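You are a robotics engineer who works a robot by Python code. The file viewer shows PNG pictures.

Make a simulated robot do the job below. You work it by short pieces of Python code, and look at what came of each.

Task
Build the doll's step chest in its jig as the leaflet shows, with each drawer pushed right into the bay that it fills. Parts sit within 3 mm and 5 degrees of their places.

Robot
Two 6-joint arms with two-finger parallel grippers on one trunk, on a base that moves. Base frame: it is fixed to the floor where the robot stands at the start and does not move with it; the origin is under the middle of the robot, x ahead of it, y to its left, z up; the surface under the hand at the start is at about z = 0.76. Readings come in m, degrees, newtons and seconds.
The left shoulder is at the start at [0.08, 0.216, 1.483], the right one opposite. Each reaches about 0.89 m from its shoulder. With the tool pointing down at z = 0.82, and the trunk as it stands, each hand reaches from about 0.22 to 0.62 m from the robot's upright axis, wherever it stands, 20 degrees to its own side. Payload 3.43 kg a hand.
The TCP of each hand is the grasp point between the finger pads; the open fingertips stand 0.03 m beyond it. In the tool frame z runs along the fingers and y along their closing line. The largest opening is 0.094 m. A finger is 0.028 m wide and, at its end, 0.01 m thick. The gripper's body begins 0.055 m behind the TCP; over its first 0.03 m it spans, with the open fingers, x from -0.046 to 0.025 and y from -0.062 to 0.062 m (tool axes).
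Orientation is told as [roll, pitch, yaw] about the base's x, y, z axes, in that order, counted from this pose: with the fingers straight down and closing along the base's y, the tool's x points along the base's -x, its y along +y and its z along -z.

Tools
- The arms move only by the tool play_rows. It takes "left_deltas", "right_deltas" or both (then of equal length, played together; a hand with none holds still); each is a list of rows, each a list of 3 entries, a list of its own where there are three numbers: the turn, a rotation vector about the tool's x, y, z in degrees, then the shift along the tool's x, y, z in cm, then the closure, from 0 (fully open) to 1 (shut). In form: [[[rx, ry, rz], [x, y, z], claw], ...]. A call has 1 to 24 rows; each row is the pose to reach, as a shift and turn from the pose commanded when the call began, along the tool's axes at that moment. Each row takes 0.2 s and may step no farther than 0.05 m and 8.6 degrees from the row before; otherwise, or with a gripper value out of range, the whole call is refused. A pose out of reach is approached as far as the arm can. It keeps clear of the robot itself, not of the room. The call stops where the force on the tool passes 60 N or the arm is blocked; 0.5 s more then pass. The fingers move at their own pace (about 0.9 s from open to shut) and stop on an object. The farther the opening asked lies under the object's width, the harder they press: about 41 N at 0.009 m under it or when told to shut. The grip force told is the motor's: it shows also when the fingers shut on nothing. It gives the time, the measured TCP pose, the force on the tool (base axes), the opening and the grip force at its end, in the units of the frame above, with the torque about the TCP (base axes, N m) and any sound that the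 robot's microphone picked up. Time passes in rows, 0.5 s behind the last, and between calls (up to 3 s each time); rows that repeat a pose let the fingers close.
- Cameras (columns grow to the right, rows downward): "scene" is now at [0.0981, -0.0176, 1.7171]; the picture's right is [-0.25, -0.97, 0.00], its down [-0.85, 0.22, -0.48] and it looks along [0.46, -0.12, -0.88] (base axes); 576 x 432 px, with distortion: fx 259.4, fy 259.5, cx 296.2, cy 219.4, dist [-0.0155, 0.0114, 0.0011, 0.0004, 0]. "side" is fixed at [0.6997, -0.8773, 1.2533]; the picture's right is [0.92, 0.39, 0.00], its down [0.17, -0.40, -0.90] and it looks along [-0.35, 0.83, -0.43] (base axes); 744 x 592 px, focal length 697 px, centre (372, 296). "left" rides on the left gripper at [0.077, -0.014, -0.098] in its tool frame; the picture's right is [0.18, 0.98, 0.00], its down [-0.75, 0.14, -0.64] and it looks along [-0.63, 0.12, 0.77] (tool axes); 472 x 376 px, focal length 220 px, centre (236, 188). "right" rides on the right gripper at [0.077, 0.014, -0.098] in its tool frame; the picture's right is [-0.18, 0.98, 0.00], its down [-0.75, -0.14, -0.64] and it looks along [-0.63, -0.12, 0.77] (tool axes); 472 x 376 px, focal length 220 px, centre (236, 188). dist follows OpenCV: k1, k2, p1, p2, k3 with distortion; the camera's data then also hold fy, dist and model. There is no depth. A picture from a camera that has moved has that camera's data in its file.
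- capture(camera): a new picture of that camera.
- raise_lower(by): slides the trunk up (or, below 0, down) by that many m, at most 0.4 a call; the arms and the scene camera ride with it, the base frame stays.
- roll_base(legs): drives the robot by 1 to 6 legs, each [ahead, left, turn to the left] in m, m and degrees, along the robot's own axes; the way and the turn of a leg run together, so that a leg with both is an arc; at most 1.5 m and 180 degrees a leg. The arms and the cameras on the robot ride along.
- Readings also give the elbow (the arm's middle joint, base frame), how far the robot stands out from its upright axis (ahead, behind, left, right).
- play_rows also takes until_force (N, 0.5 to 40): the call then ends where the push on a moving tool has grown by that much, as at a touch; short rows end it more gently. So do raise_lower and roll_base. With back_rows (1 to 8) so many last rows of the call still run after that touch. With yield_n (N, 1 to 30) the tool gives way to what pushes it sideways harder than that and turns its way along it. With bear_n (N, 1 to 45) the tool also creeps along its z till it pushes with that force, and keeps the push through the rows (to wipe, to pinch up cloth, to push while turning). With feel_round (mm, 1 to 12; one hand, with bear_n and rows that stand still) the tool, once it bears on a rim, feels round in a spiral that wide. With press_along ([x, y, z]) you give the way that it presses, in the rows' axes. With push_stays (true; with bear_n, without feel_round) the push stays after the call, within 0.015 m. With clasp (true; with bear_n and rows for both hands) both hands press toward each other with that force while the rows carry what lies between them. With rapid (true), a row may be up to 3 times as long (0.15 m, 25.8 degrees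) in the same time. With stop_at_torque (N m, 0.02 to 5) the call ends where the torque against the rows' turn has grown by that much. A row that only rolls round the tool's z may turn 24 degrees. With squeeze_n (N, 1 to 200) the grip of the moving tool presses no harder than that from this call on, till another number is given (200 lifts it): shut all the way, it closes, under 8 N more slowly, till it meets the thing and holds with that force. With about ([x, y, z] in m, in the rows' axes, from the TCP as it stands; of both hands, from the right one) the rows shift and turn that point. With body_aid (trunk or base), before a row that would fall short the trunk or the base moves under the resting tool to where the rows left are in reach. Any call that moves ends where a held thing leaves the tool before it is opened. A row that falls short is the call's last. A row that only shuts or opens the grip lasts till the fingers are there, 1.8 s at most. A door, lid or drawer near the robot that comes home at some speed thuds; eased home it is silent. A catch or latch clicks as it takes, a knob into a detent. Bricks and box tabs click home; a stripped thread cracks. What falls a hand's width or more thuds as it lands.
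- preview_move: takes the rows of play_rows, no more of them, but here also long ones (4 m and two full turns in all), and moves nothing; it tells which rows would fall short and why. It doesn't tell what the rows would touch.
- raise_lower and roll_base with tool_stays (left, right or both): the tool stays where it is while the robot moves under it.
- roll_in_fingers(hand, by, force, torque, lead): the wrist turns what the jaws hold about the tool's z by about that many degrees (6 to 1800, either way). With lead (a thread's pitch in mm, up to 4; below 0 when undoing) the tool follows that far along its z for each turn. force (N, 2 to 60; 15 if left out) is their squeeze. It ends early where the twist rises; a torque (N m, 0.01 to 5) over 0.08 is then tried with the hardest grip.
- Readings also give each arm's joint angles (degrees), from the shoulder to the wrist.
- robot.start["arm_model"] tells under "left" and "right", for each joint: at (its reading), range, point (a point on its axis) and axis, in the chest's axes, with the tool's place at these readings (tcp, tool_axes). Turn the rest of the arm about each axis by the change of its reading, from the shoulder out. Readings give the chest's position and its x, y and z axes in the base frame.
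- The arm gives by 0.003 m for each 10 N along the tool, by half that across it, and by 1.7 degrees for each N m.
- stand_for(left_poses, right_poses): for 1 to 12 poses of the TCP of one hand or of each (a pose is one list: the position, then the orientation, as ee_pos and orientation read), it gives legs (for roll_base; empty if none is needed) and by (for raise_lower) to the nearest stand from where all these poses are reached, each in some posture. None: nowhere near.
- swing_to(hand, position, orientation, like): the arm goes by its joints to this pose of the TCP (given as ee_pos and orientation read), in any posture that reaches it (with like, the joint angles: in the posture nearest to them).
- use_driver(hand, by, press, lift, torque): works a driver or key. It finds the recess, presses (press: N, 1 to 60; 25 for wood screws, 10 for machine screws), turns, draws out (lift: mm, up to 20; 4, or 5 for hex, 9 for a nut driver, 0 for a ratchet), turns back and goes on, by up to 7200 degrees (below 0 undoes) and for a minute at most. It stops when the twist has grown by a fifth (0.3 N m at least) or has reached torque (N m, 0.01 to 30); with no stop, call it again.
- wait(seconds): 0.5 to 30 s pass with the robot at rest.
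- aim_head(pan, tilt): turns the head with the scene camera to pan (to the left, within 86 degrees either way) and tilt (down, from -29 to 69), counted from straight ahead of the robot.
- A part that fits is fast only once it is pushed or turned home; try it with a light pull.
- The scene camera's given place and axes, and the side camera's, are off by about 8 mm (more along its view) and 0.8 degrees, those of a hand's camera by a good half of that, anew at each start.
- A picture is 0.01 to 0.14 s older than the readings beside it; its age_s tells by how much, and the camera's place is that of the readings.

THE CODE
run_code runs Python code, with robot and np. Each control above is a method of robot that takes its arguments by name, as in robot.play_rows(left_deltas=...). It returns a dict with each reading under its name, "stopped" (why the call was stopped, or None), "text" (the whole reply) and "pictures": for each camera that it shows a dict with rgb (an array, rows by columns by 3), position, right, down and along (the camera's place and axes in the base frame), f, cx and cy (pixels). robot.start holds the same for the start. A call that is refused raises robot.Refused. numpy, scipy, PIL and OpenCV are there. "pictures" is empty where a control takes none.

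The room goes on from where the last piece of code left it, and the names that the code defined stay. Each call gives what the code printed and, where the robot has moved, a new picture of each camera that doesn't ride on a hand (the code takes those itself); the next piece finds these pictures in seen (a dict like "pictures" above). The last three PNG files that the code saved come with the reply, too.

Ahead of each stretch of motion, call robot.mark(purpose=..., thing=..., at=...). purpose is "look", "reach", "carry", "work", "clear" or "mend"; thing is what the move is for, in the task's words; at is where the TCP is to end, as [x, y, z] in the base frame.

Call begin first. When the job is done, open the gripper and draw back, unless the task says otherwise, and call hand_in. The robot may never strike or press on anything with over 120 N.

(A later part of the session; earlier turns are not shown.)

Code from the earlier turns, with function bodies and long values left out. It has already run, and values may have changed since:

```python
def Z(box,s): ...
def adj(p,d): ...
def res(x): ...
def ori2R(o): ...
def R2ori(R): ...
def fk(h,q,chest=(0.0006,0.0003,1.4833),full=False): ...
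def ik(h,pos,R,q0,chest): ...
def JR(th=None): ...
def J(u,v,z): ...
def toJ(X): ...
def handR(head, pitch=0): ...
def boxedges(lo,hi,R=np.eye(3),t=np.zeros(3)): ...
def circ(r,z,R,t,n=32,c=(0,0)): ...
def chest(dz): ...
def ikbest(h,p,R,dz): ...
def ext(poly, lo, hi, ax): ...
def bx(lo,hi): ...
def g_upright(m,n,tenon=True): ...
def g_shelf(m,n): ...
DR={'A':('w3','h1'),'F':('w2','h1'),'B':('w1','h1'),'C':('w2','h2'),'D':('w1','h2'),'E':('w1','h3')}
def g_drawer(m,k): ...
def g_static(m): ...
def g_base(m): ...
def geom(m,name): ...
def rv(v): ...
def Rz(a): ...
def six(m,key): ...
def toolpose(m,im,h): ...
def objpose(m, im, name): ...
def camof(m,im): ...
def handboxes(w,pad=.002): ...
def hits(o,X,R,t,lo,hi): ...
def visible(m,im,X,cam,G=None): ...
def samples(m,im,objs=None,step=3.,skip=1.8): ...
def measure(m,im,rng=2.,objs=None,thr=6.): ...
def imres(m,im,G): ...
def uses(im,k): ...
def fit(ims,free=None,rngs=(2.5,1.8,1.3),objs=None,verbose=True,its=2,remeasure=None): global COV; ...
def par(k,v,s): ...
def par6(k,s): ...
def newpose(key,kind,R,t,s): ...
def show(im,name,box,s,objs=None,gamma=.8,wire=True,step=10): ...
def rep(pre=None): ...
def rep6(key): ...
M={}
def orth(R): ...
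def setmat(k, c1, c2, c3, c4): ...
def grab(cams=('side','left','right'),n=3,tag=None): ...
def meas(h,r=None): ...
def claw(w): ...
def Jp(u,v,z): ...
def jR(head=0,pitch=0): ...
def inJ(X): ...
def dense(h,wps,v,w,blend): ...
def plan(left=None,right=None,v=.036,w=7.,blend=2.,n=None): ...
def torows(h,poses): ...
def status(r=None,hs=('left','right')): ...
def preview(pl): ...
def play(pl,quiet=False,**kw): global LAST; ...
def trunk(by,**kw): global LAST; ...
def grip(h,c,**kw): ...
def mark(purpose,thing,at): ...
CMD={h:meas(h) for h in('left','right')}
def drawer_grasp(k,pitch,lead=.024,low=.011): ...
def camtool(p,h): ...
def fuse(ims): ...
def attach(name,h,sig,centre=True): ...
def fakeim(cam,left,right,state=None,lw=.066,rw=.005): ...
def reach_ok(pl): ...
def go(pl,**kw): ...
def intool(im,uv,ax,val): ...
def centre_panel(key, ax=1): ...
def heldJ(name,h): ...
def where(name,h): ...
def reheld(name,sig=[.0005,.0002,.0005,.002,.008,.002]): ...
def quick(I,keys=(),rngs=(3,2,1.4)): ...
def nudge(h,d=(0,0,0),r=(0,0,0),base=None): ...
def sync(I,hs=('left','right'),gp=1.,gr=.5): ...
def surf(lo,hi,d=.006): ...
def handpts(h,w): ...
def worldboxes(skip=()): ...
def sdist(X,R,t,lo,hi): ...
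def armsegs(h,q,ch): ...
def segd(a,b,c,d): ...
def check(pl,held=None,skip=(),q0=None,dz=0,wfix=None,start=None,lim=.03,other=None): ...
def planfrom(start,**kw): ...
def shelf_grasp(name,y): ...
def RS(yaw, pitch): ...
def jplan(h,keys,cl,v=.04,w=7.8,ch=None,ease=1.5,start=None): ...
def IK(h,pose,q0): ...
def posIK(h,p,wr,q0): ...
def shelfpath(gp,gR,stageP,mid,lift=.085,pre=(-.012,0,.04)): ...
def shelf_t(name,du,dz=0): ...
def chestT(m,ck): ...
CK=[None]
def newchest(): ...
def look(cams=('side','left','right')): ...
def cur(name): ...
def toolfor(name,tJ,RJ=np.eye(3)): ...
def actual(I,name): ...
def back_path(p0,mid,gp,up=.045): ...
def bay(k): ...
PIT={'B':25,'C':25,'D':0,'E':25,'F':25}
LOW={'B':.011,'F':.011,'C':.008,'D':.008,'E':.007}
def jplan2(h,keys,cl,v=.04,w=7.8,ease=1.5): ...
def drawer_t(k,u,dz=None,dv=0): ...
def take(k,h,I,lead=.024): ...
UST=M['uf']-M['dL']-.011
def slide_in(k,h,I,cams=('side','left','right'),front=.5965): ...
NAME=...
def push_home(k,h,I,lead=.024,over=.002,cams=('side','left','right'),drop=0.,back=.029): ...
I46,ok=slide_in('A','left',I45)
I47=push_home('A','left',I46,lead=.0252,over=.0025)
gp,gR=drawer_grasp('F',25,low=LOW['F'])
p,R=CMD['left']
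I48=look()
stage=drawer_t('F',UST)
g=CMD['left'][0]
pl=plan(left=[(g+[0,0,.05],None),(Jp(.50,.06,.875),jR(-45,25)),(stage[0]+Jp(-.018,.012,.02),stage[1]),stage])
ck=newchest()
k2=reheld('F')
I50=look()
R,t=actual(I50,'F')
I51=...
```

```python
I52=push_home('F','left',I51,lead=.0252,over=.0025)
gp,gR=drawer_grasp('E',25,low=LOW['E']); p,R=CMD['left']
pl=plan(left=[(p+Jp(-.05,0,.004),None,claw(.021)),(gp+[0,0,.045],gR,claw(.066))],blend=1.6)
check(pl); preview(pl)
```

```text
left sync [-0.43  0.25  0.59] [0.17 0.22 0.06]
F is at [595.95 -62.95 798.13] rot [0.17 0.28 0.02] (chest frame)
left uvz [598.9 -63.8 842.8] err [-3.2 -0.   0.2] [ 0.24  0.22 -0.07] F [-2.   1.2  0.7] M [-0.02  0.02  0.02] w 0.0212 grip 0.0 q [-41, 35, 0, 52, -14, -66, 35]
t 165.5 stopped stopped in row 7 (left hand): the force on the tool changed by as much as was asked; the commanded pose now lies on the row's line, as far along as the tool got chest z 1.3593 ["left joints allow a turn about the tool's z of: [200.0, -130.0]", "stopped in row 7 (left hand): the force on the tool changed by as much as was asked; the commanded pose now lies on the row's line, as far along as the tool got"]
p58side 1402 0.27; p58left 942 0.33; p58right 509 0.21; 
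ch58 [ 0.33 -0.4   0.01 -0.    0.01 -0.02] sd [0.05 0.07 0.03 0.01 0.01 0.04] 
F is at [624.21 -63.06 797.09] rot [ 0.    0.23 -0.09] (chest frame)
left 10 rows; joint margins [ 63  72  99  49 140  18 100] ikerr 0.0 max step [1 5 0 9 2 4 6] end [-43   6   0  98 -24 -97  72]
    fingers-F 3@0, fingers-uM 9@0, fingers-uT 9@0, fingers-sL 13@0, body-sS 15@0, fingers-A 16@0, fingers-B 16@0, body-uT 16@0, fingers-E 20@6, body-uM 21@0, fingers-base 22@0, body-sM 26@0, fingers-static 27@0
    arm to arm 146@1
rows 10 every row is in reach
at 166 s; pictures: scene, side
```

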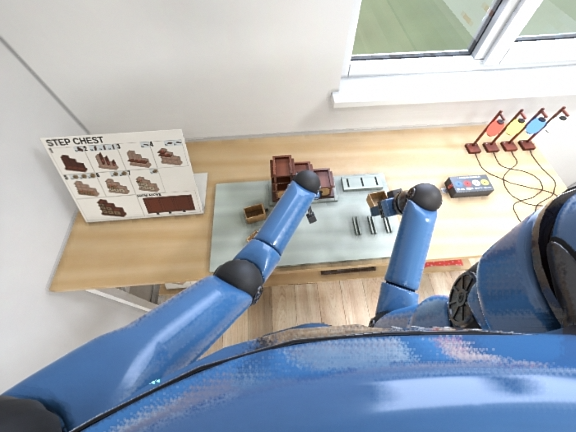

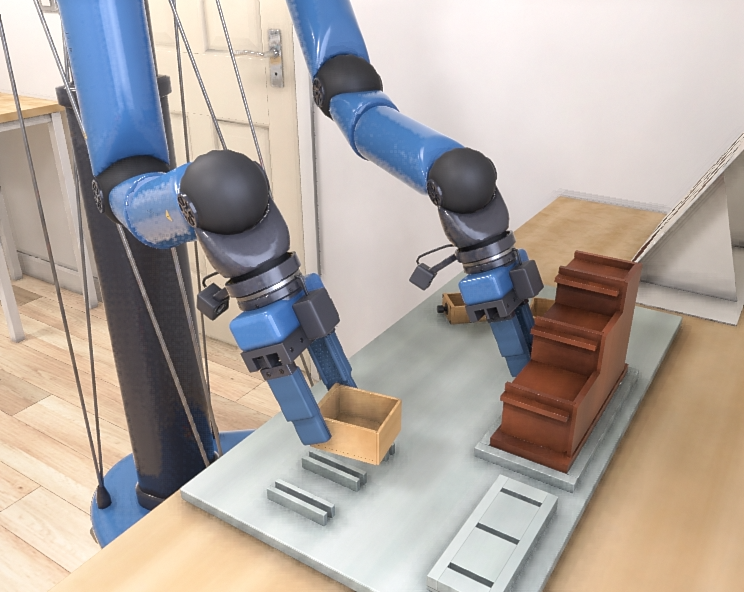

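```python
mark('reach',NAME['E'],gp)
go(pl)
I53=look(); quick(I53,['E0','F2','A2','B2']); rep6('E0')
for k in 'BFA': actual(I53,k)
I54=take('E','left',I53)
sync(I53,('right',),1,.5)
UST2=M['uf']-M['dL']-.008
stC=drawer_t('C',UST2); g=CMD['left'][0]; LW=(Jp(.50,.24,.95),jR(-20,25))
pl=plan(left=[(g+[0,0,.05],None),LW],right=[(stC[0]+Jp(-.02,-.03,.008),stC[1]),stC])
check({h:v[1:] for h,v in pl.items()},start={h:v[0] for h,v in pl.items()}); preview(pl)
```

```text
left uvz [434.2  68.7 858.7] err [ 0.3  0.8 -0.9] [-0.33 -0.31  0.21] F [-0.2  0.3  0.1] M [-0.01  0.01  0.  ] w 0.0664 grip 0.0 q [-43, 6, 0, 98, -24, -97, 73]
t 168.6 stopped None chest z 1.3593 ["left joints allow a turn about the tool's z of: [240.0, -100.0]"]
p59side 1517 0.27; p59left 544 0.23; p59right 597 0.23; 
E0 [-2.83  3.8   0.02 -0.    0.   -1.57] sd [0.15 0.17 0.09 0.01 0.01 0.17] ('at', array([435.04,  69.02,   0.02]))
B is at [624.54  -4.44 796.82] rot [ 0.04  0.04 -0.1 ] (chest frame)
F is at [624.14 -63.01 796.97] rot [-0.01 -0.04 -0.03] (chest frame)
A is at [ 624.42 -132.12  797.02] rot [0.03 0.01 0.02] (chest frame)
left sync [-0.77  0.09 -0.99] [-0.3  -0.31  0.2 ]
left 4 rows; joint margins [ 64  72  99  50 140  19  97] ikerr 0.0 max step [0 0 0 3 0 3 1] end [-43   6   0  90 -24 -90  75]
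    fingers-E 7@3, fingers-static 7@3, fingers-table 20@3
    arm to arm 182@0
left uvz [433.9  67.1 814.8] err [-0.1 -1.   0.1] [-0.06 -0.2   0.15] F [0.  0.3 0.6] M [0.02 0.01 0.04] w 0.0465 grip 19.0 q [-43, 6, 0, 90, -24, -90, 76]
t 171.3 stopped None chest z 1.3593 ["left joints allow a turn about the tool's z of: [240.0, -90.0]"]
p60side 1490 0.27; p60left 335 0.28; 
Eh60 [-0.5   0.08  0.01  0.01  0.32 -0.06] sd [0.22 0.11 0.31 0.11 0.24 0.1 ] ('at', array([15.21,  0.08, 36.94]))
right sync [-1.16 -1.16  0.76] [-0.08  0.22 -0.23]
left 12 rows; joint margins [ 64  67  99  33 140  17 100] ikerr 0.0 max step [ 5  2  0  5  5  2 10] end [ -3   8   0 113  11 -98 -23]
    held-static 19@0, fingers-static 27@0
right 12 rows; joint margins [ 76  60  99  30 152  26 144] ikerr 0.0 max step [5 2 0 3 3 1 6] end [-12   3   0 107  -9 -86  21]
    held-uT 8@11, held-sL 8@11, held-uM 8@11, held-sM 8@11, held-F 12@11, held-A 14@11, held-B 14@11
    arm to arm 174@1
rows 13 every row is in reach
at 171 s; pictures: scene, side
```

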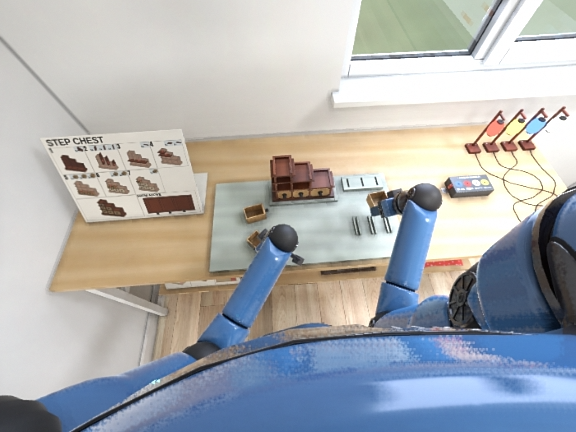

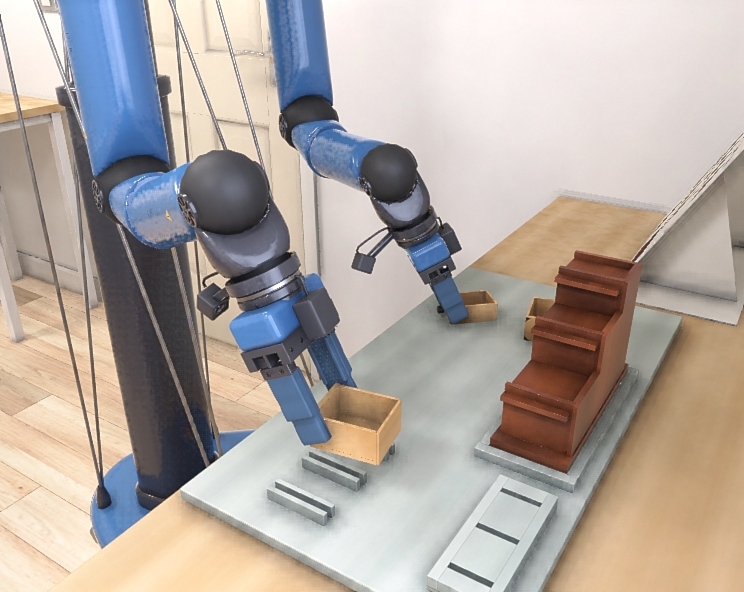

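```python
def slide_in(k,h,I,cams=('side','left','right'),front=.5965):
    sync(I,(h,),.85,.7); L=M['dL']; v,fl,ce=bay(k); mid=(ce-fl-M[DR[k][1]])/2+.0001
    R,t=heldJ(k,h); u0=t[0]+L
    r=play({h:[(*drawer_t(k,u-L,mid),1.) for u in (.619,.622,.625,.629) if u>u0+.0015]},until_force=3.5)
    ck=newchest(); k2=reheld(k); I=look(cams); quick(I,[ck,k2]); rep6(ck); R,t=actual(I,k)
    if r['stopped'] or t[0]+L<.6272 or abs(six(M,ck)[0]-.0004)>.0005: print('NOT IN'); return I,False
    sync(I,(h,),.5,.4)
    r=play({h:[(*drawer_t(k,u,mid-.0001),1.) for u in np.linspace(t[0]+.005,front,8)]},until_force=3.5)
    ck=newchest(); k2=reheld(k); I=look(cams); quick(I,[ck,k2]); rep6(ck); R,t=actual(I,k)
    return I,not r['stopped']
mark('carry',NAME['C'],drawer_t('C',.5965)[0])
go(pl)
ck=newchest(); k2=reheld('C'); k3=reheld('E'); I55=look(); quick(I55,[k2,k3,ck]); rep6(k2); rep6(k3); rep6(ck); R,t=actual(I55,'C'); print('bay',bay('C'))
show(I55['right'],'a.png',(100,60,360,260),5,gamma=.7)
if abs(t[1]-bay('C')[0])<.003 and abs(t[2]-.8494)<.003:
    mark('work',NAME['C'],drawer_t('C',.5965)[0])
    I56,ok=slide_in('C','right',I55)
    show(I56['side'],'b.png',(420,200,640,420),5,gamma=.7)
```

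```text
left uvz [499.2 238.6 947.9] err [-0.8 -1.4 -2.1] [ 0.09 -0.03  0.14] F [-0.8  0.6 -1. ] M [-0.    0.01  0.01] w 0.0465 grip 18.5 q [-3, 8, 0, 113, 11, -98, -23]
right uvz [546.2 -62.1 889.8] err [ 2.2  1.5 -0.6] [-0.12 -0.04 -0.06] F [0.6 0.2 0. ] M [0.01 0.05 0.01] w 0.0567 grip 19.0 q [-12, 3, 0, 107, -10, -86, 20]
t 174.4 stopped None chest z 1.3593 ["left joints allow a turn about the tool's z of: [150.0, -190.0]", "right joints allow a turn about the tool's z of: [150.0, -190.0]"]
p61side 1414 0.28; p61left 774 0.33; p61right 783 0.27; 
Ch61 [ 0.44  0.09 -0.57 -0.   -0.1   0.01] sd [0.11 0.1  0.14 0.1  0.14 0.09] ('at', array([15.42,  0.08, 37.6 ]))
Eh61 [ 0.21 -0.1  -0.43  0.01  0.03 -0.01] sd [0.16 0.11 0.22 0.11 0.22 0.1 ] ('at', array([15.42, -0.02, 36.51]))
ch61 [ 0.34 -0.28  0.02  0.    0.01 -0.03] sd [0.05 0.08 0.04 0.01 0.01 0.04] 
C is at [547.95 -62.57 848.93] rot [-0.04  0.02 -0.13] (chest frame)
bay (np.float64(-0.06327984281389253), np.float64(0.8483801833346177), np.float64(0.886541674198616))
right sync [ 1.95  0.81 -0.82] [-0.04  0.12 -0.14]
right uvz [558.4 -62.9 890.7] err [0.7 0.6 0.6] [-0.21 -0.14 -0.1 ] F [-0.2  0.9 -0.2] M [-0.    0.01  0.02] w 0.0567 grip 18.7 q [-12, 5, 0, 105, -9, -86, 20]
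t 175.5 stopped None chest z 1.3593 ["right joints allow a turn about the tool's z of: [150.0, -190.0]"]
p62side 1384 0.28; p62left 750 0.32; p62right 887 0.28; 
ch62 [ 0.35 -0.22  0.03  0.    0.01 -0.03] sd [0.05 0.08 0.04 0.01 0.01 0.03] 
C is at [559.56 -62.89 849.89] rot [-0.04  0.06 -0.16] (chest frame)
right sync [-0.24  0.47  0.41] [-0.06  0.01 -0.13]
right uvz [594.8 -63.6 890.4] err [ 0.4 -0.1  0.5] [-0.1  -0.09 -0.09] F [ 0.1 -0.1  0.1] M [-0.02  0.02 -0.04] w 0.0567 grip 18.9 q [-10, 10, 0, 98, -8, -84, 18]
t 177.6 stopped None chest z 1.3593 ["right joints allow a turn about the tool's z of: [150.0, -190.0]"]
p63side 1328 0.28; p63left 715 0.32; p63right 1015 0.27; 
ch63 [ 0.36 -0.32  0.05  0.    0.01 -0.  ] sd [0.05 0.07 0.04 0.01 0.01 0.03] 
C is at [596.56 -63.77 849.16] rot [ 0.06 -0.13 -0.12] (chest frame)
at 178 s; pictures: scene, side, a.png, b.png
```

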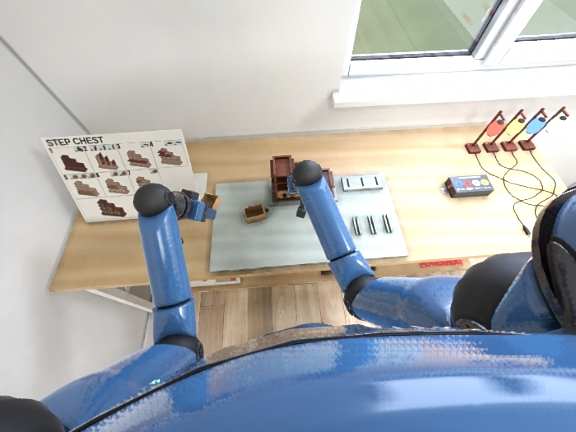

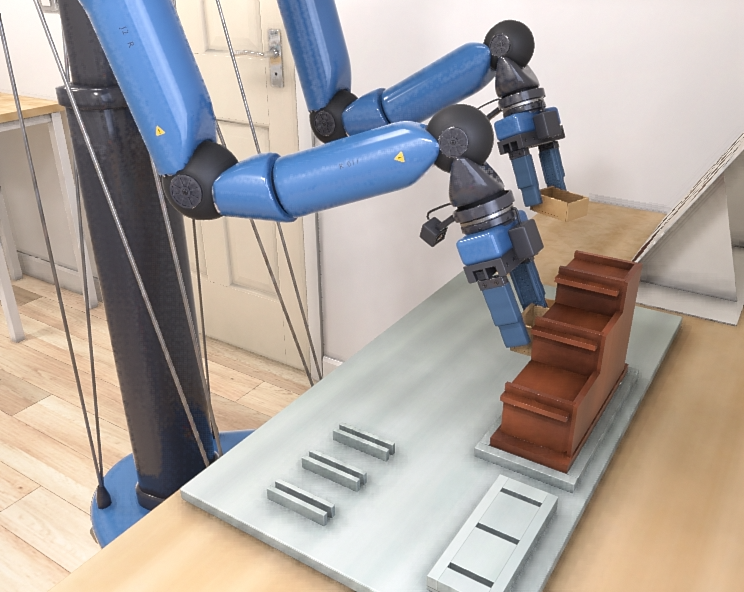

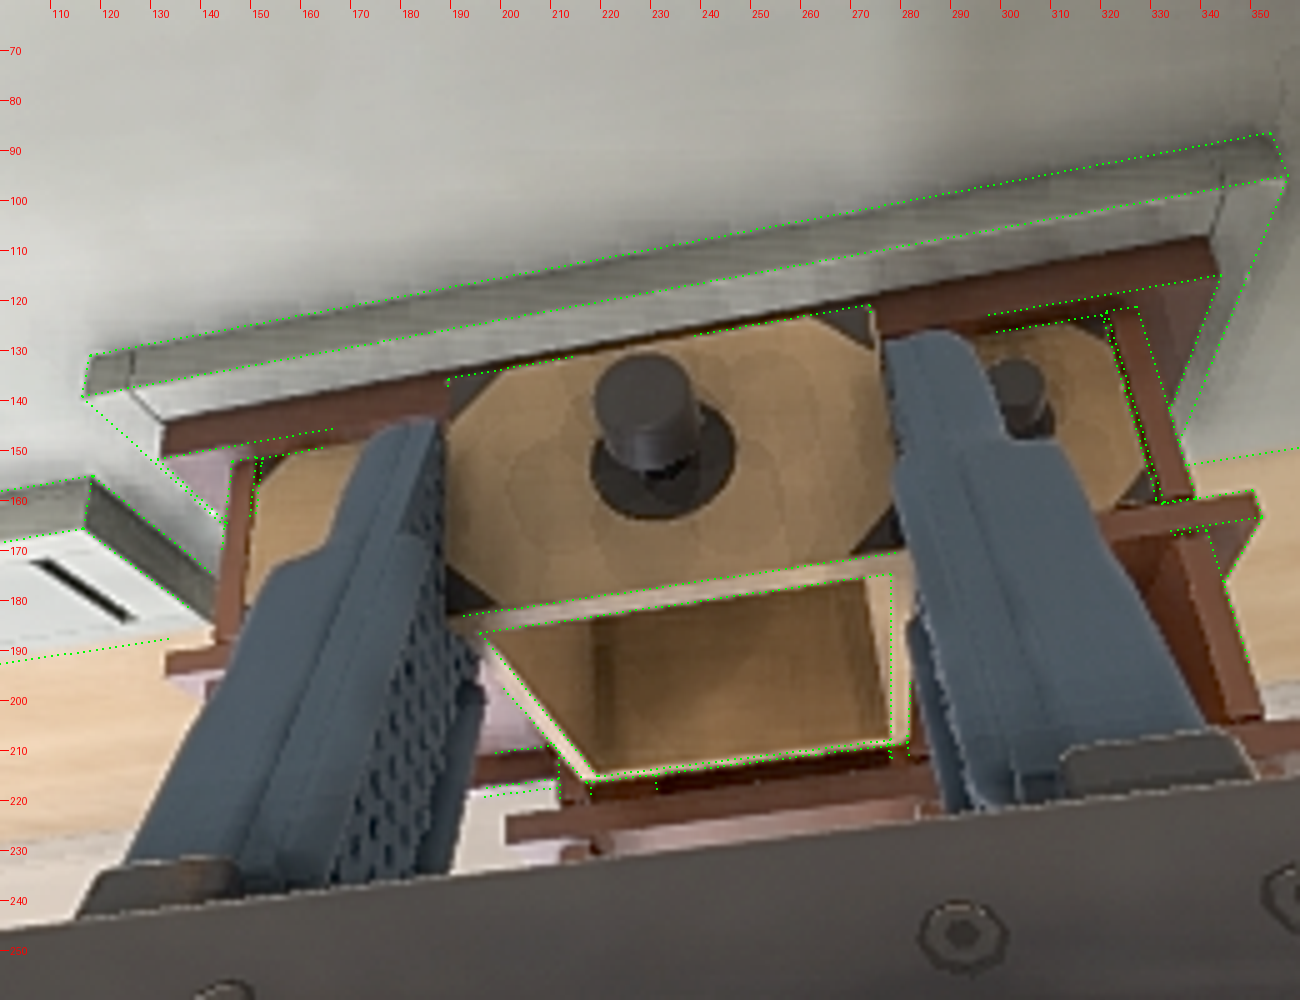

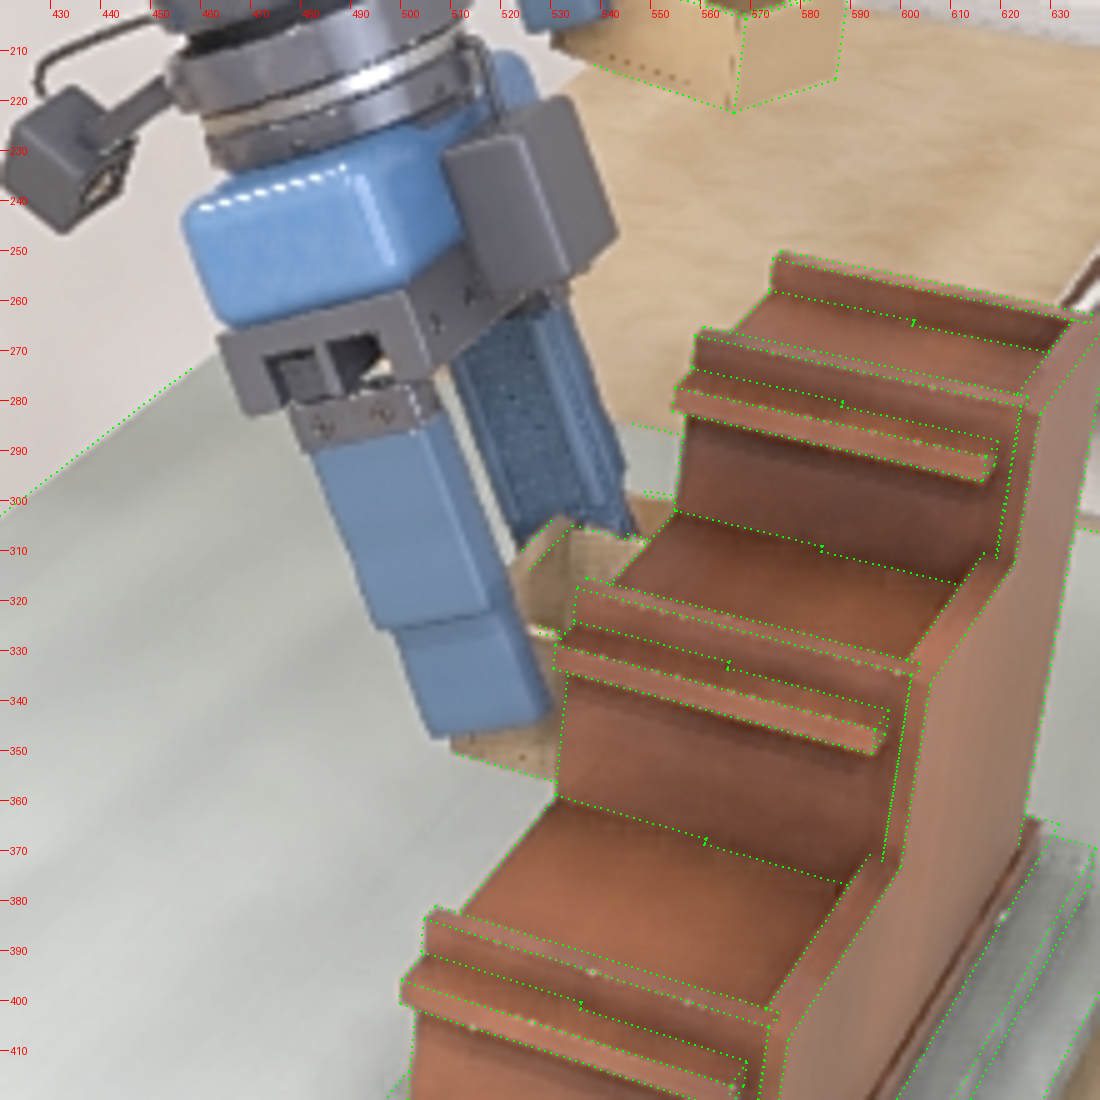

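```python
I57=push_home('C','right',I56,lead=.0252,over=.002)
p,R=CMD['right']
for pit in(0,8,14):
    gp,gR=drawer_grasp('D',pit,lead=.023,low=.010); print('pitch',pit,inJ(gp))
    pl=plan(right=[(p+Jp(-.05,0,.002),None,claw(.021)),(Jp(.54,.02,.885),jR(55,12),claw(.045)),(gp+Jp(-.004,.004,.05),gR,claw(.064))],blend=1.6)
    q=check(pl); st2={'right':pl['right'][-1]}
    check(planfrom(st2,right=[(gp,gR,claw(.0605))]),q0=q,start=st2)
```

```text
right sync [ 0.12 -0.7  -0.25] [ 0.03  0.01 -0.11]
C is at [596.56 -63.77 849.16] rot [ 0.06 -0.13 -0.12] (chest frame)
right uvz [600.1 -64.6 890.5] err [-1.6 -1.1  0.7] [-0.2   0.11 -0.1 ] F [-3.2 -0.7  0.3] M [ 0.01  0.06 -0.03] w 0.0215 grip 0.0 q [-9, 11, 0, 97, -8, -84, 18]
t 183.4 stopped None chest z 1.3585 ["right joints allow a turn about the tool's z of: [150.0, -190.0]"]
p64side 1311 0.35; p64left 748 0.35; p64right 1051 0.37; 
ch64 [ 1.25 -0.04  0.22  0.    0.03 -0.19] sd [0.05 0.07 0.04 0.01 0.01 0.03] 
C is at [624.25 -63.33 848.32] rot [ 0.   -0.06  0.03] (chest frame)
pitch 0 [0.5776 0.079  0.8147]
right 19 rows; joint margins [ 85  71  99  41 155  16 101] ikerr 0.0 max step [1 4 0 5 2 2 6] end [-22  31   0  66   0 -97 -71]
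    fingers-C 3@0, fingers-uM 8@0, fingers-uT 9@0, fingers-sM 11@0, body-sS 11@16, body-base 14@15, fingers-sL 20@0, fingers-sS 22@15, fingers-base 24@15, fingers-D 24@18, fingers-F 26@0, camera-uT 28@18, body-uT 29@0
    arm to arm 51@18
right 4 rows; joint margins [ 85  92  99  53 164  19 100] ikerr 0.0 max step [0 1 0 4 0 4 0] end [-21  32   0  55   0 -87 -72]
    fingers-D 5@3, fingers-static 10@3, camera-sS 20@3, camera-uT 20@3, camera-sM 22@3, fingers-table 23@3, camera-base 24@3, camera-C 28@3, body-sM 28@3, body-sS 29@2, wrist-sS 29@3
    arm to arm 51@0
pitch 8 [0.5785 0.0751 0.8164]
right 18 rows; joint margins [ 88  71  99  41 155  17  98] ikerr 0.0 max step [1 4 0 5 2 2 7] end [-19  29   0  69   8 -96 -74]
    fingers-C 3@0, body-sS 5@15, body-base 7@15, fingers-uM 8@0, fingers-uT 9@0, fingers-sM 11@0, fingers-sS 15@15, fingers-base 19@15, fingers-sL 20@0, camera-uT 21@17, camera-sS 22@17, fingers-D 24@17, fingers-F 27@0, body-sM 28@15, body-uT 29@0
    arm to arm 63@17
right 4 rows; joint margins [ 89  94  99  57 156  20  96] ikerr 0.0 max step [0 0 0 4 0 4 1] end [-18  30   0  59   8 -87 -76]
    fingers-D 6@3, fingers-static 10@3, body-sS 12@2, body-sM 13@3, wrist-sS 14@3, camera-sS 16@3, camera-sM 17@3, camera-C 17@3, wrist-base 18@3, camera-uT 18@3, body-base 20@3, fingers-table 23@3, camera-base 24@3, body-sL 25@3, fingers-sM 25@3, fingers-sS 29@1, wrist-sM 30@3, fingers-sL 30@3
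    arm to arm 63@0
pitch 14 [0.5791 0.0723 0.8172]
right 18 rows; joint margins [ 91  71  99  41 150  17  96] ikerr 0.0 max step [1 4 0 5 2 2 7] end [-16  28   0  70  14 -95 -76]
    body-sS 1@15, fingers-C 3@0, body-base 4@15, fingers-uM 8@0, fingers-uT 9@0, fingers-sS 10@15, fingers-sM 11@0, fingers-base 14@15, camera-sS 19@17, fingers-sL 20@0, camera-uT 21@17, body-sM 24@16, fingers-D 24@17, fingers-F 27@0, body-uT 29@0
    arm to arm 70@17
right 4 rows; joint margins [ 91  94  99  58 150  21  93] ikerr 0.0 max step [0 0 0 4 0 3 1] end [-15  29   0  60  14 -86 -79]
    body-sS 0@2, body-sM 3@3, wrist-sS 5@3, fingers-D 6@3, camera-C 7@3, wrist-base 7@3, body-base 7@3, fingers-static 10@3, camera-uT 13@3, camera-sS 13@3, camera-sM 14@3, fingers-sM 16@3, body-sL 18@3, fingers-sS 20@0, fingers-table 23@3, fingers-sL 23@3, wrist-sM 24@3, camera-base 24@3, fingers-base 25@3, camera-sL 30@3
    arm to arm 72@0
at 183 s; pictures: scene, side
```

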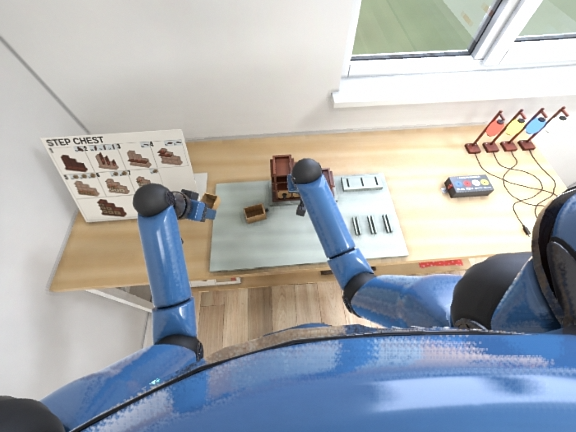

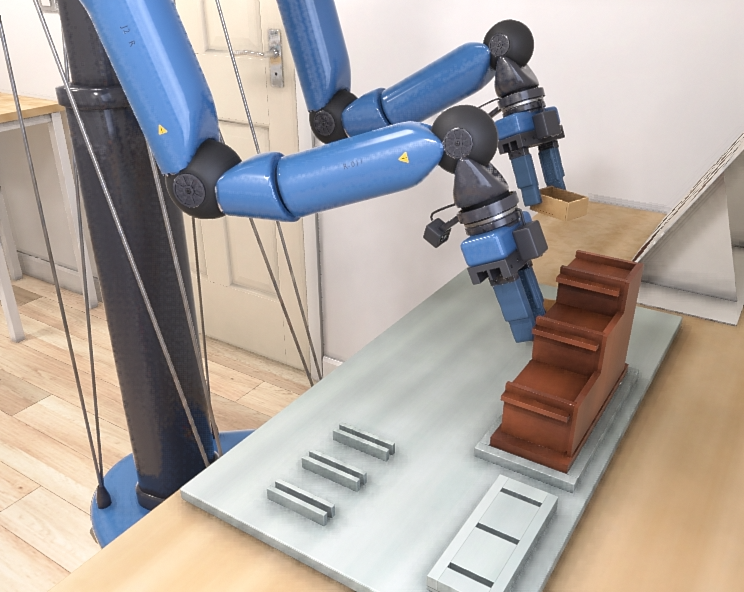

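```python
CK[0]='ch63'
PIT['D']=0; LOW['D']=.014
gp,gR=drawer_grasp('D',0,lead=.023,low=LOW['D'])
pl=plan(right=[(p+Jp(-.004,0,0),None,claw(.021),.004),(p+Jp(-.05,0,.002),None,claw(.021)),(Jp(.535,.03,.885),jR(60,8),claw(.045)),(gp+Jp(-.008,.008,.048),gR,claw(.064))],blend=1.4)
check(pl); reach_ok(pl)
mark('reach',NAME['D'],gp)
go(pl)
ck=newchest(); I58=look(); quick(I58,[ck,'D0','C2','F2','A2','B2']); rep6(ck); rep6('D0')
for k in 'BFAC': actual(I58,k)
show(I58['right'],'a.png',(60,0,400,240),4,gamma=.8)
sync(I58,('right',),1,.5); gp,gR=drawer_grasp('D',0,lead=.023,low=LOW['D'])
pl=plan(right=[(gp+[0,0,.024],gR,claw(.063)),(gp,gR,claw(.0605))],v=.022,blend=1.2); check(pl)
```

```text
right 19 rows; joint margins [ 85  71  99  41 155  13 101] ikerr 0.0 max step [1 4 0 5 2 2 6] end [-22  31   0  67   0 -98 -71]
    fingers-C -2@0, fingers-sM 6@0, fingers-uM 8@0, fingers-uT 8@0, body-sS 16@16, fingers-sL 17@0, body-base 20@15, fingers-sS 21@0, fingers-F 24@0, fingers-D 26@18, body-uT 27@0, fingers-A 28@0, fingers-B 28@0
    arm to arm 46@18
right uvz [569.6  87.1 866.4] err [-0.   0.1 -0.3] [ 0.02 -0.1   0.06] F [0.5 0.7 0.3] M [ 0.03 -0.01  0.01] w 0.0636 grip 0.0 q [-22, 31, 0, 67, 0, -98, -71]
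t 187.7 stopped None chest z 1.3586 ["right joints allow a turn about the tool's z of: [240.0, -100.0]"]
p65side 1287 0.28; p65left 513 0.28; p65right 434 0.4; 
ch65 [ 0.24 -0.29  0.03  0.01  0.02 -0.04] sd [0.05 0.09 0.04 0.01 0.01 0.04] 
D0 [-2.18  2.23 -0.06 -0.   -0.    0.3 ] sd [0.13 0.12 0.08 0.01 0.01 0.14] ('at', array([579.42,  70.13,  -0.06]))
B is at [624.58  -4.56 796.83] rot [ 0.06 -0.7  -0.03] (chest frame)
F is at [624.54 -63.28 796.75] rot [0. 0. 0.] (chest frame)
A is at [ 624.68 -132.34  796.74] rot [-0.   -0.07  0.11] (chest frame)
C is at [624.54 -63.28 848.38] rot [0. 0. 0.] (chest frame)
right sync [-0.41 -0.97  0.22] [ 0.05 -0.12  0.05]
right 4 rows; joint margins [ 85  92  99  54 164  19 100] ikerr 0.0 max step [1 1 0 4 0 4 1] end [-21  32   0  56   0 -88 -72]
    fingers-D 7@2, fingers-static 14@3, camera-sS 19@2, camera-uT 19@3, camera-sM 23@3, camera-base 24@2, fingers-table 27@3, body-sS 28@2, body-sM 28@2, camera-C 30@3
    arm to arm 48@0
at 188 s; pictures: scene, side, a.png
```

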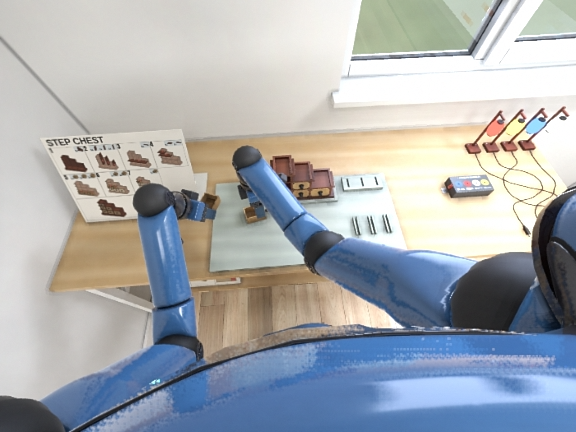

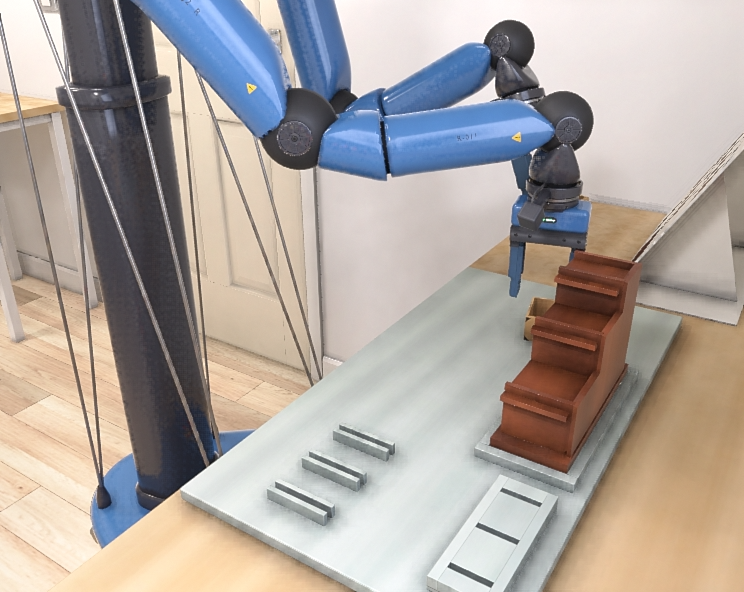

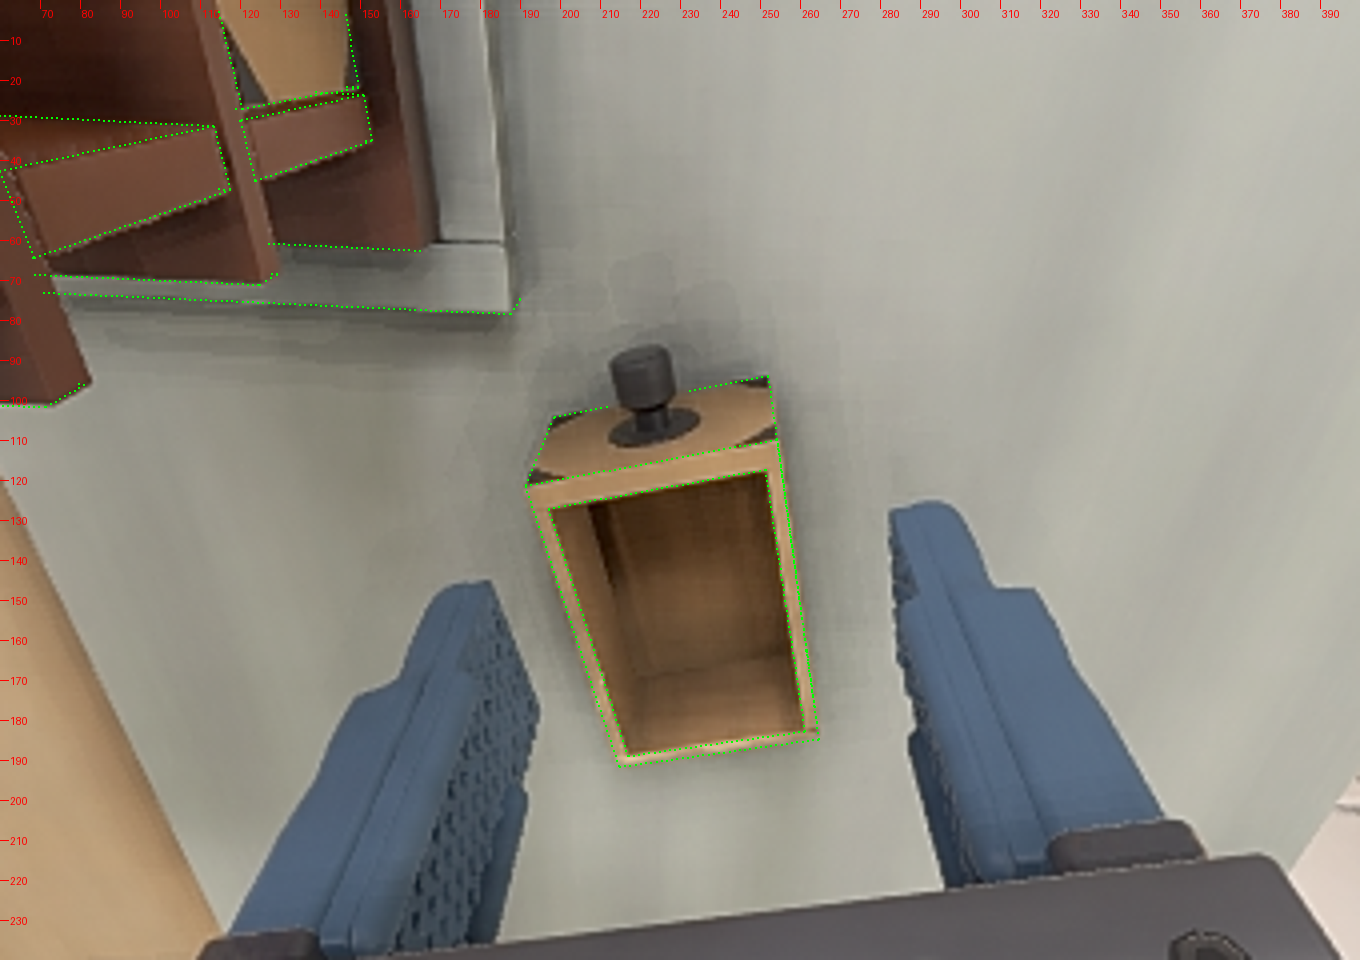

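```python
import inspect
print({k:round(M[k]*1000,2) for k in ['dL','ku0','t','zb','z1','z2','z3'] if k in M}, DR, PIT, LOW)
for k in 'DE': print(k,[round(M[x]*1000,2) for x in DR[k]])
print(inJ(CMD['right'][0])*1000, inJ(CMD['left'][0])*1000)
print(inJ(gp)*1000, np.round(gR,3))
from PIL import Image
for c in ['side','right','scene']:
    r=robot.capture(camera=c)
    Image.fromarray(r['pictures'][c]['rgb']).resize((r['pictures'][c]['rgb'].shape[1]*2,r['pictures'][c]['rgb'].shape[0]*2),Image.LANCZOS).save(c+'.png')
```

```text
(im, name, box, s, objs=None, gamma=0.8, wire=True, step=10)
{'dL': np.float64(69.18), 'ku0': np.float64(693.72), 't': np.float64(5.88), 'zb': np.float64(796.75), 'z1': np.float64(49.19), 'z2': np.float64(93.23), 'z3': np.float64(129.29)} {'A': ('w3', 'h1'), 'F': ('w2', 'h1'), 'B': ('w1', 'h1'), 'C': ('w2', 'h2'), 'D': ('w1', 'h2'), 'E': ('w1', 'h3')} {'B': 25, 'C': 25, 'D': 0, 'E': 25, 'F': 25} {'B': 0.012, 'F': 0.012, 'C': 0.008, 'D': 0.014, 'E': 0.007}
D [np.float64(46.55), np.float64(36.2)]
E [np.float64(46.55), np.float64(28.25)]
[569.1709  86.0394 866.9353] [500. 240. 950.]
[577.3787  78.8951 818.5079] [[ 0.059 -0.998  0.   ]
 [-0.998 -0.059 -0.   ]
 [ 0.    -0.    -1.   ]]
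at 188 s; pictures: side.png, right.png, scene.png
```

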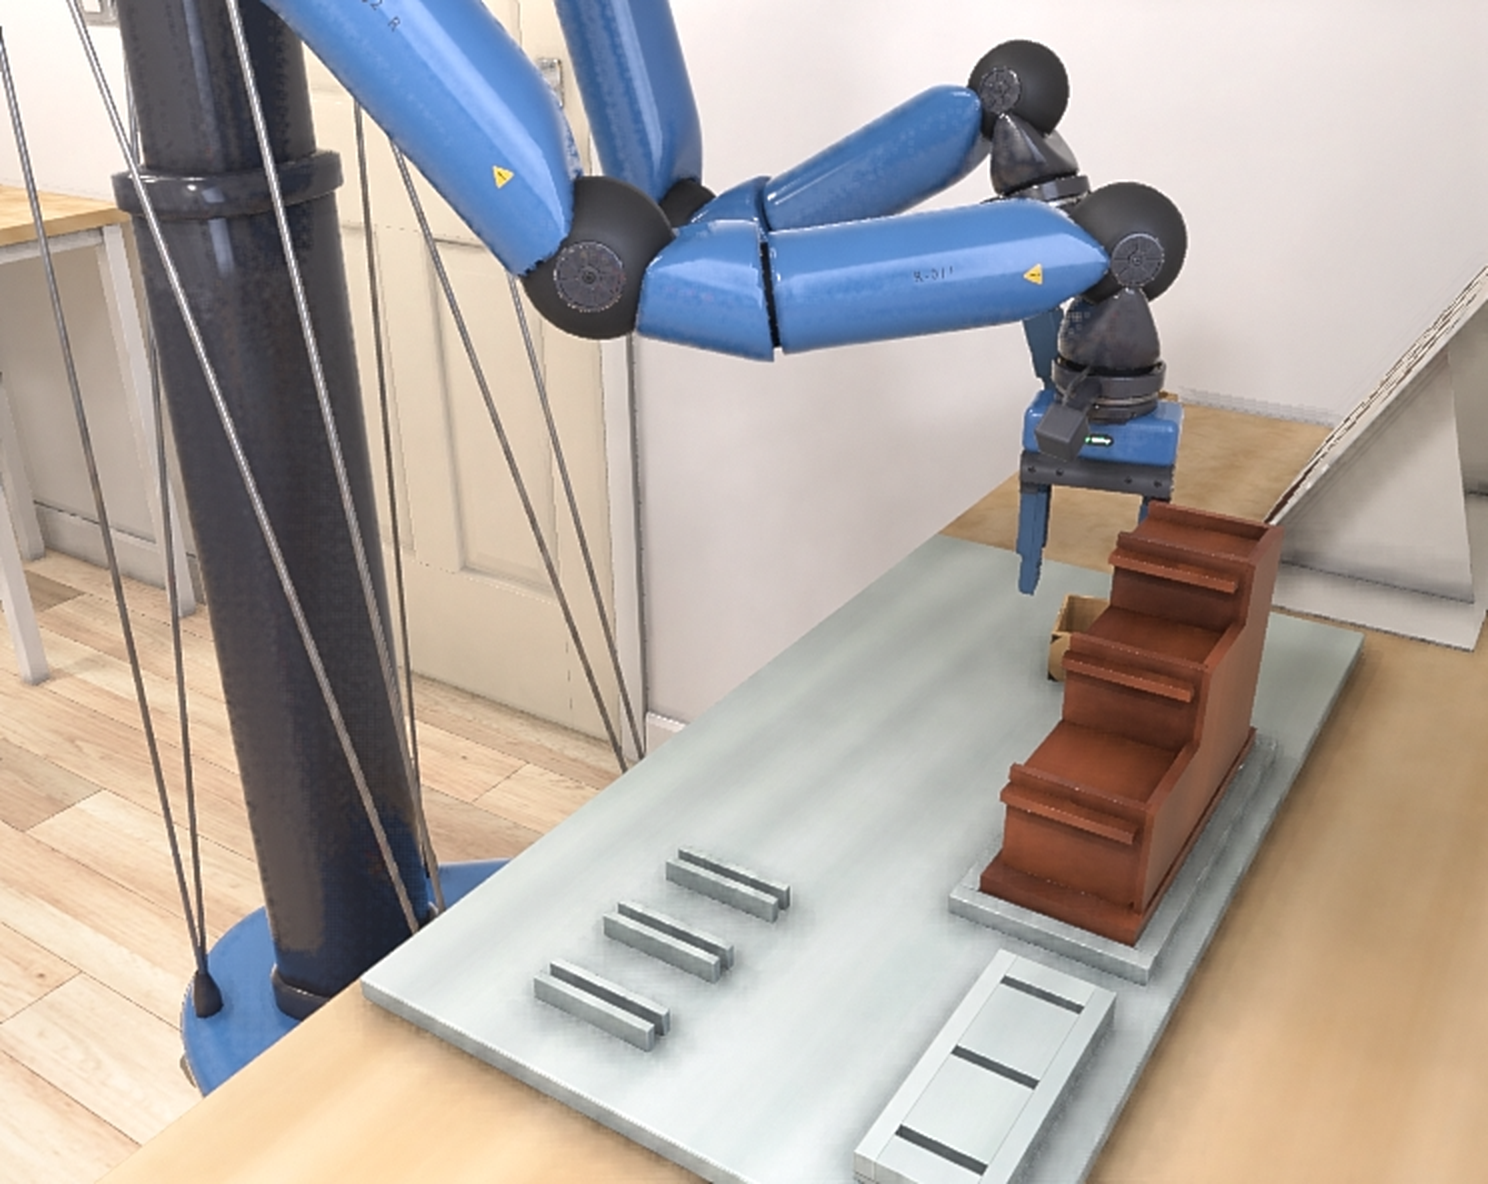

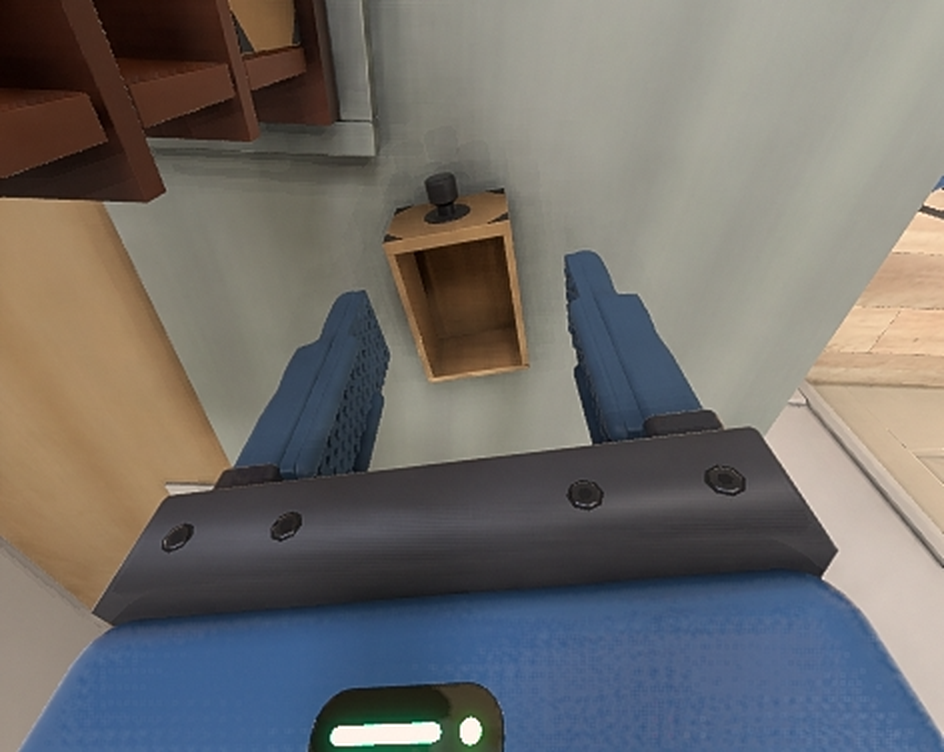

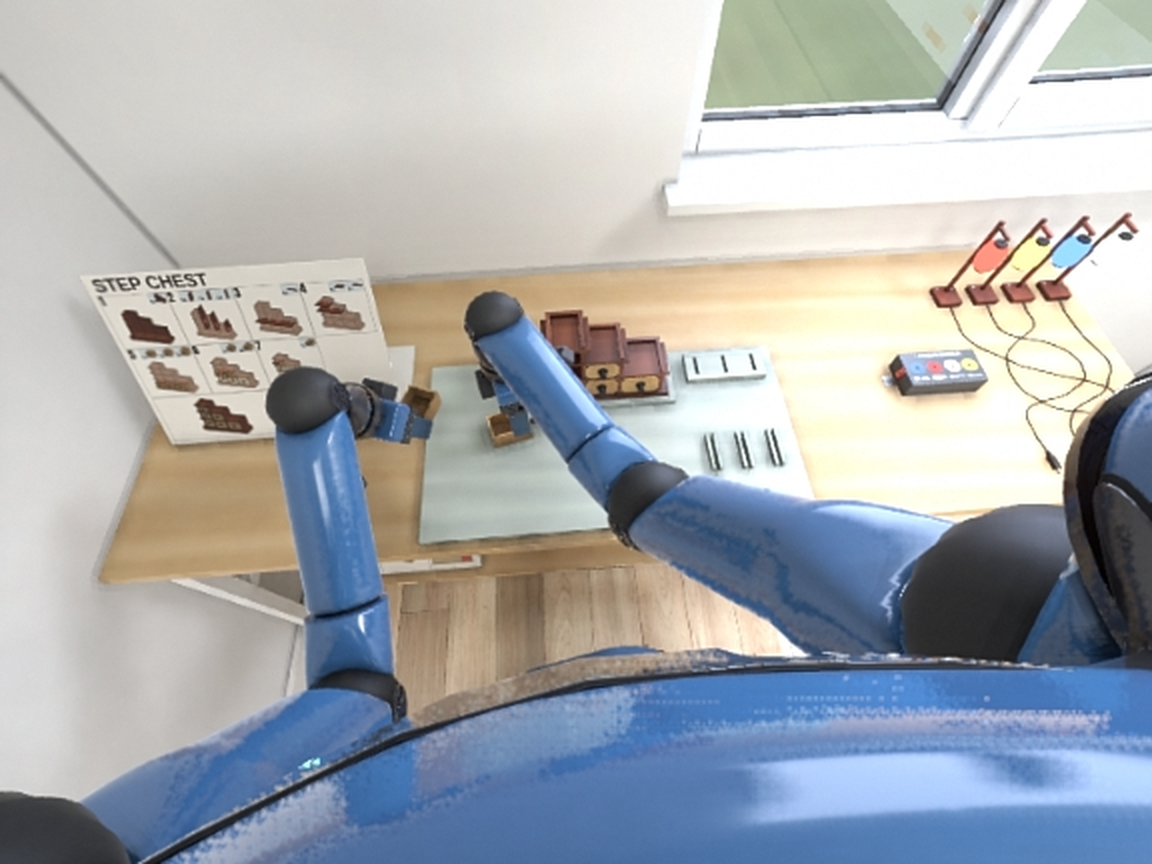

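```python
print(list(pl.keys()), len(pl['right']), np.round(inJ(pl['right'][-1][0])*1000,1), pl['right'][-1][2])
assert list(pl.keys())==['right'] and np.linalg.norm(pl['right'][-1][0]-gp)<1e-6
mark('reach',NAME['D'],gp)
check(pl)
r=go(pl,quiet=True); print(r['stopped'])
assert not r['stopped']
r=grip('right',1.0,squeeze_n=20)
key=attach('D','right',[.001]*3+[.012]*3); centre_panel(key,1)
I=look(('side','right')); quick(I,[key]); rep6(key)
show(I['right'],'a.png',(100,40,372,260),4)
```

```text
['right'] 4 [577.4  78.9 818.5] 0.3563829787234044
right 4 rows; joint margins [ 85  92  99  54 164  19 100] ikerr 0.0 max step [1 1 0 4 0 4 1] end [-21  32   0  56   0 -88 -72]
    fingers-D 7@2, fingers-static 14@3, camera-sS 19@2, camera-uT 19@3, camera-sM 23@3, camera-base 24@2, fingers-table 27@3, body-sS 28@2, body-sM 28@2, camera-C 30@3
    arm to arm 48@0
None
right uvz [577.   79.6 819. ] err [-0.3  0.7  0.5] [-0.02  0.1  -0.11] F [ 0.9 -0.6  0. ] M [-0.02 -0.01  0.04] w 0.0464 grip 19.4 q [-21, 32, 0, 56, 0, -88, -72]
t 190.2 stopped None chest z 1.3586 ["right joints allow a turn about the tool's z of: [240.0, -100.0]"]
p66side 1270 0.27; p66right 344 0.5; 
Dh66 [ 0.18 -0.14  0.7  -0.03  0.38 -0.03] sd [0.22 0.11 0.3  0.11 0.23 0.1 ] ('at', array([ 9.18, -0.14, 44.7 ]))
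at 190 s; pictures: scene, side, a.png
```

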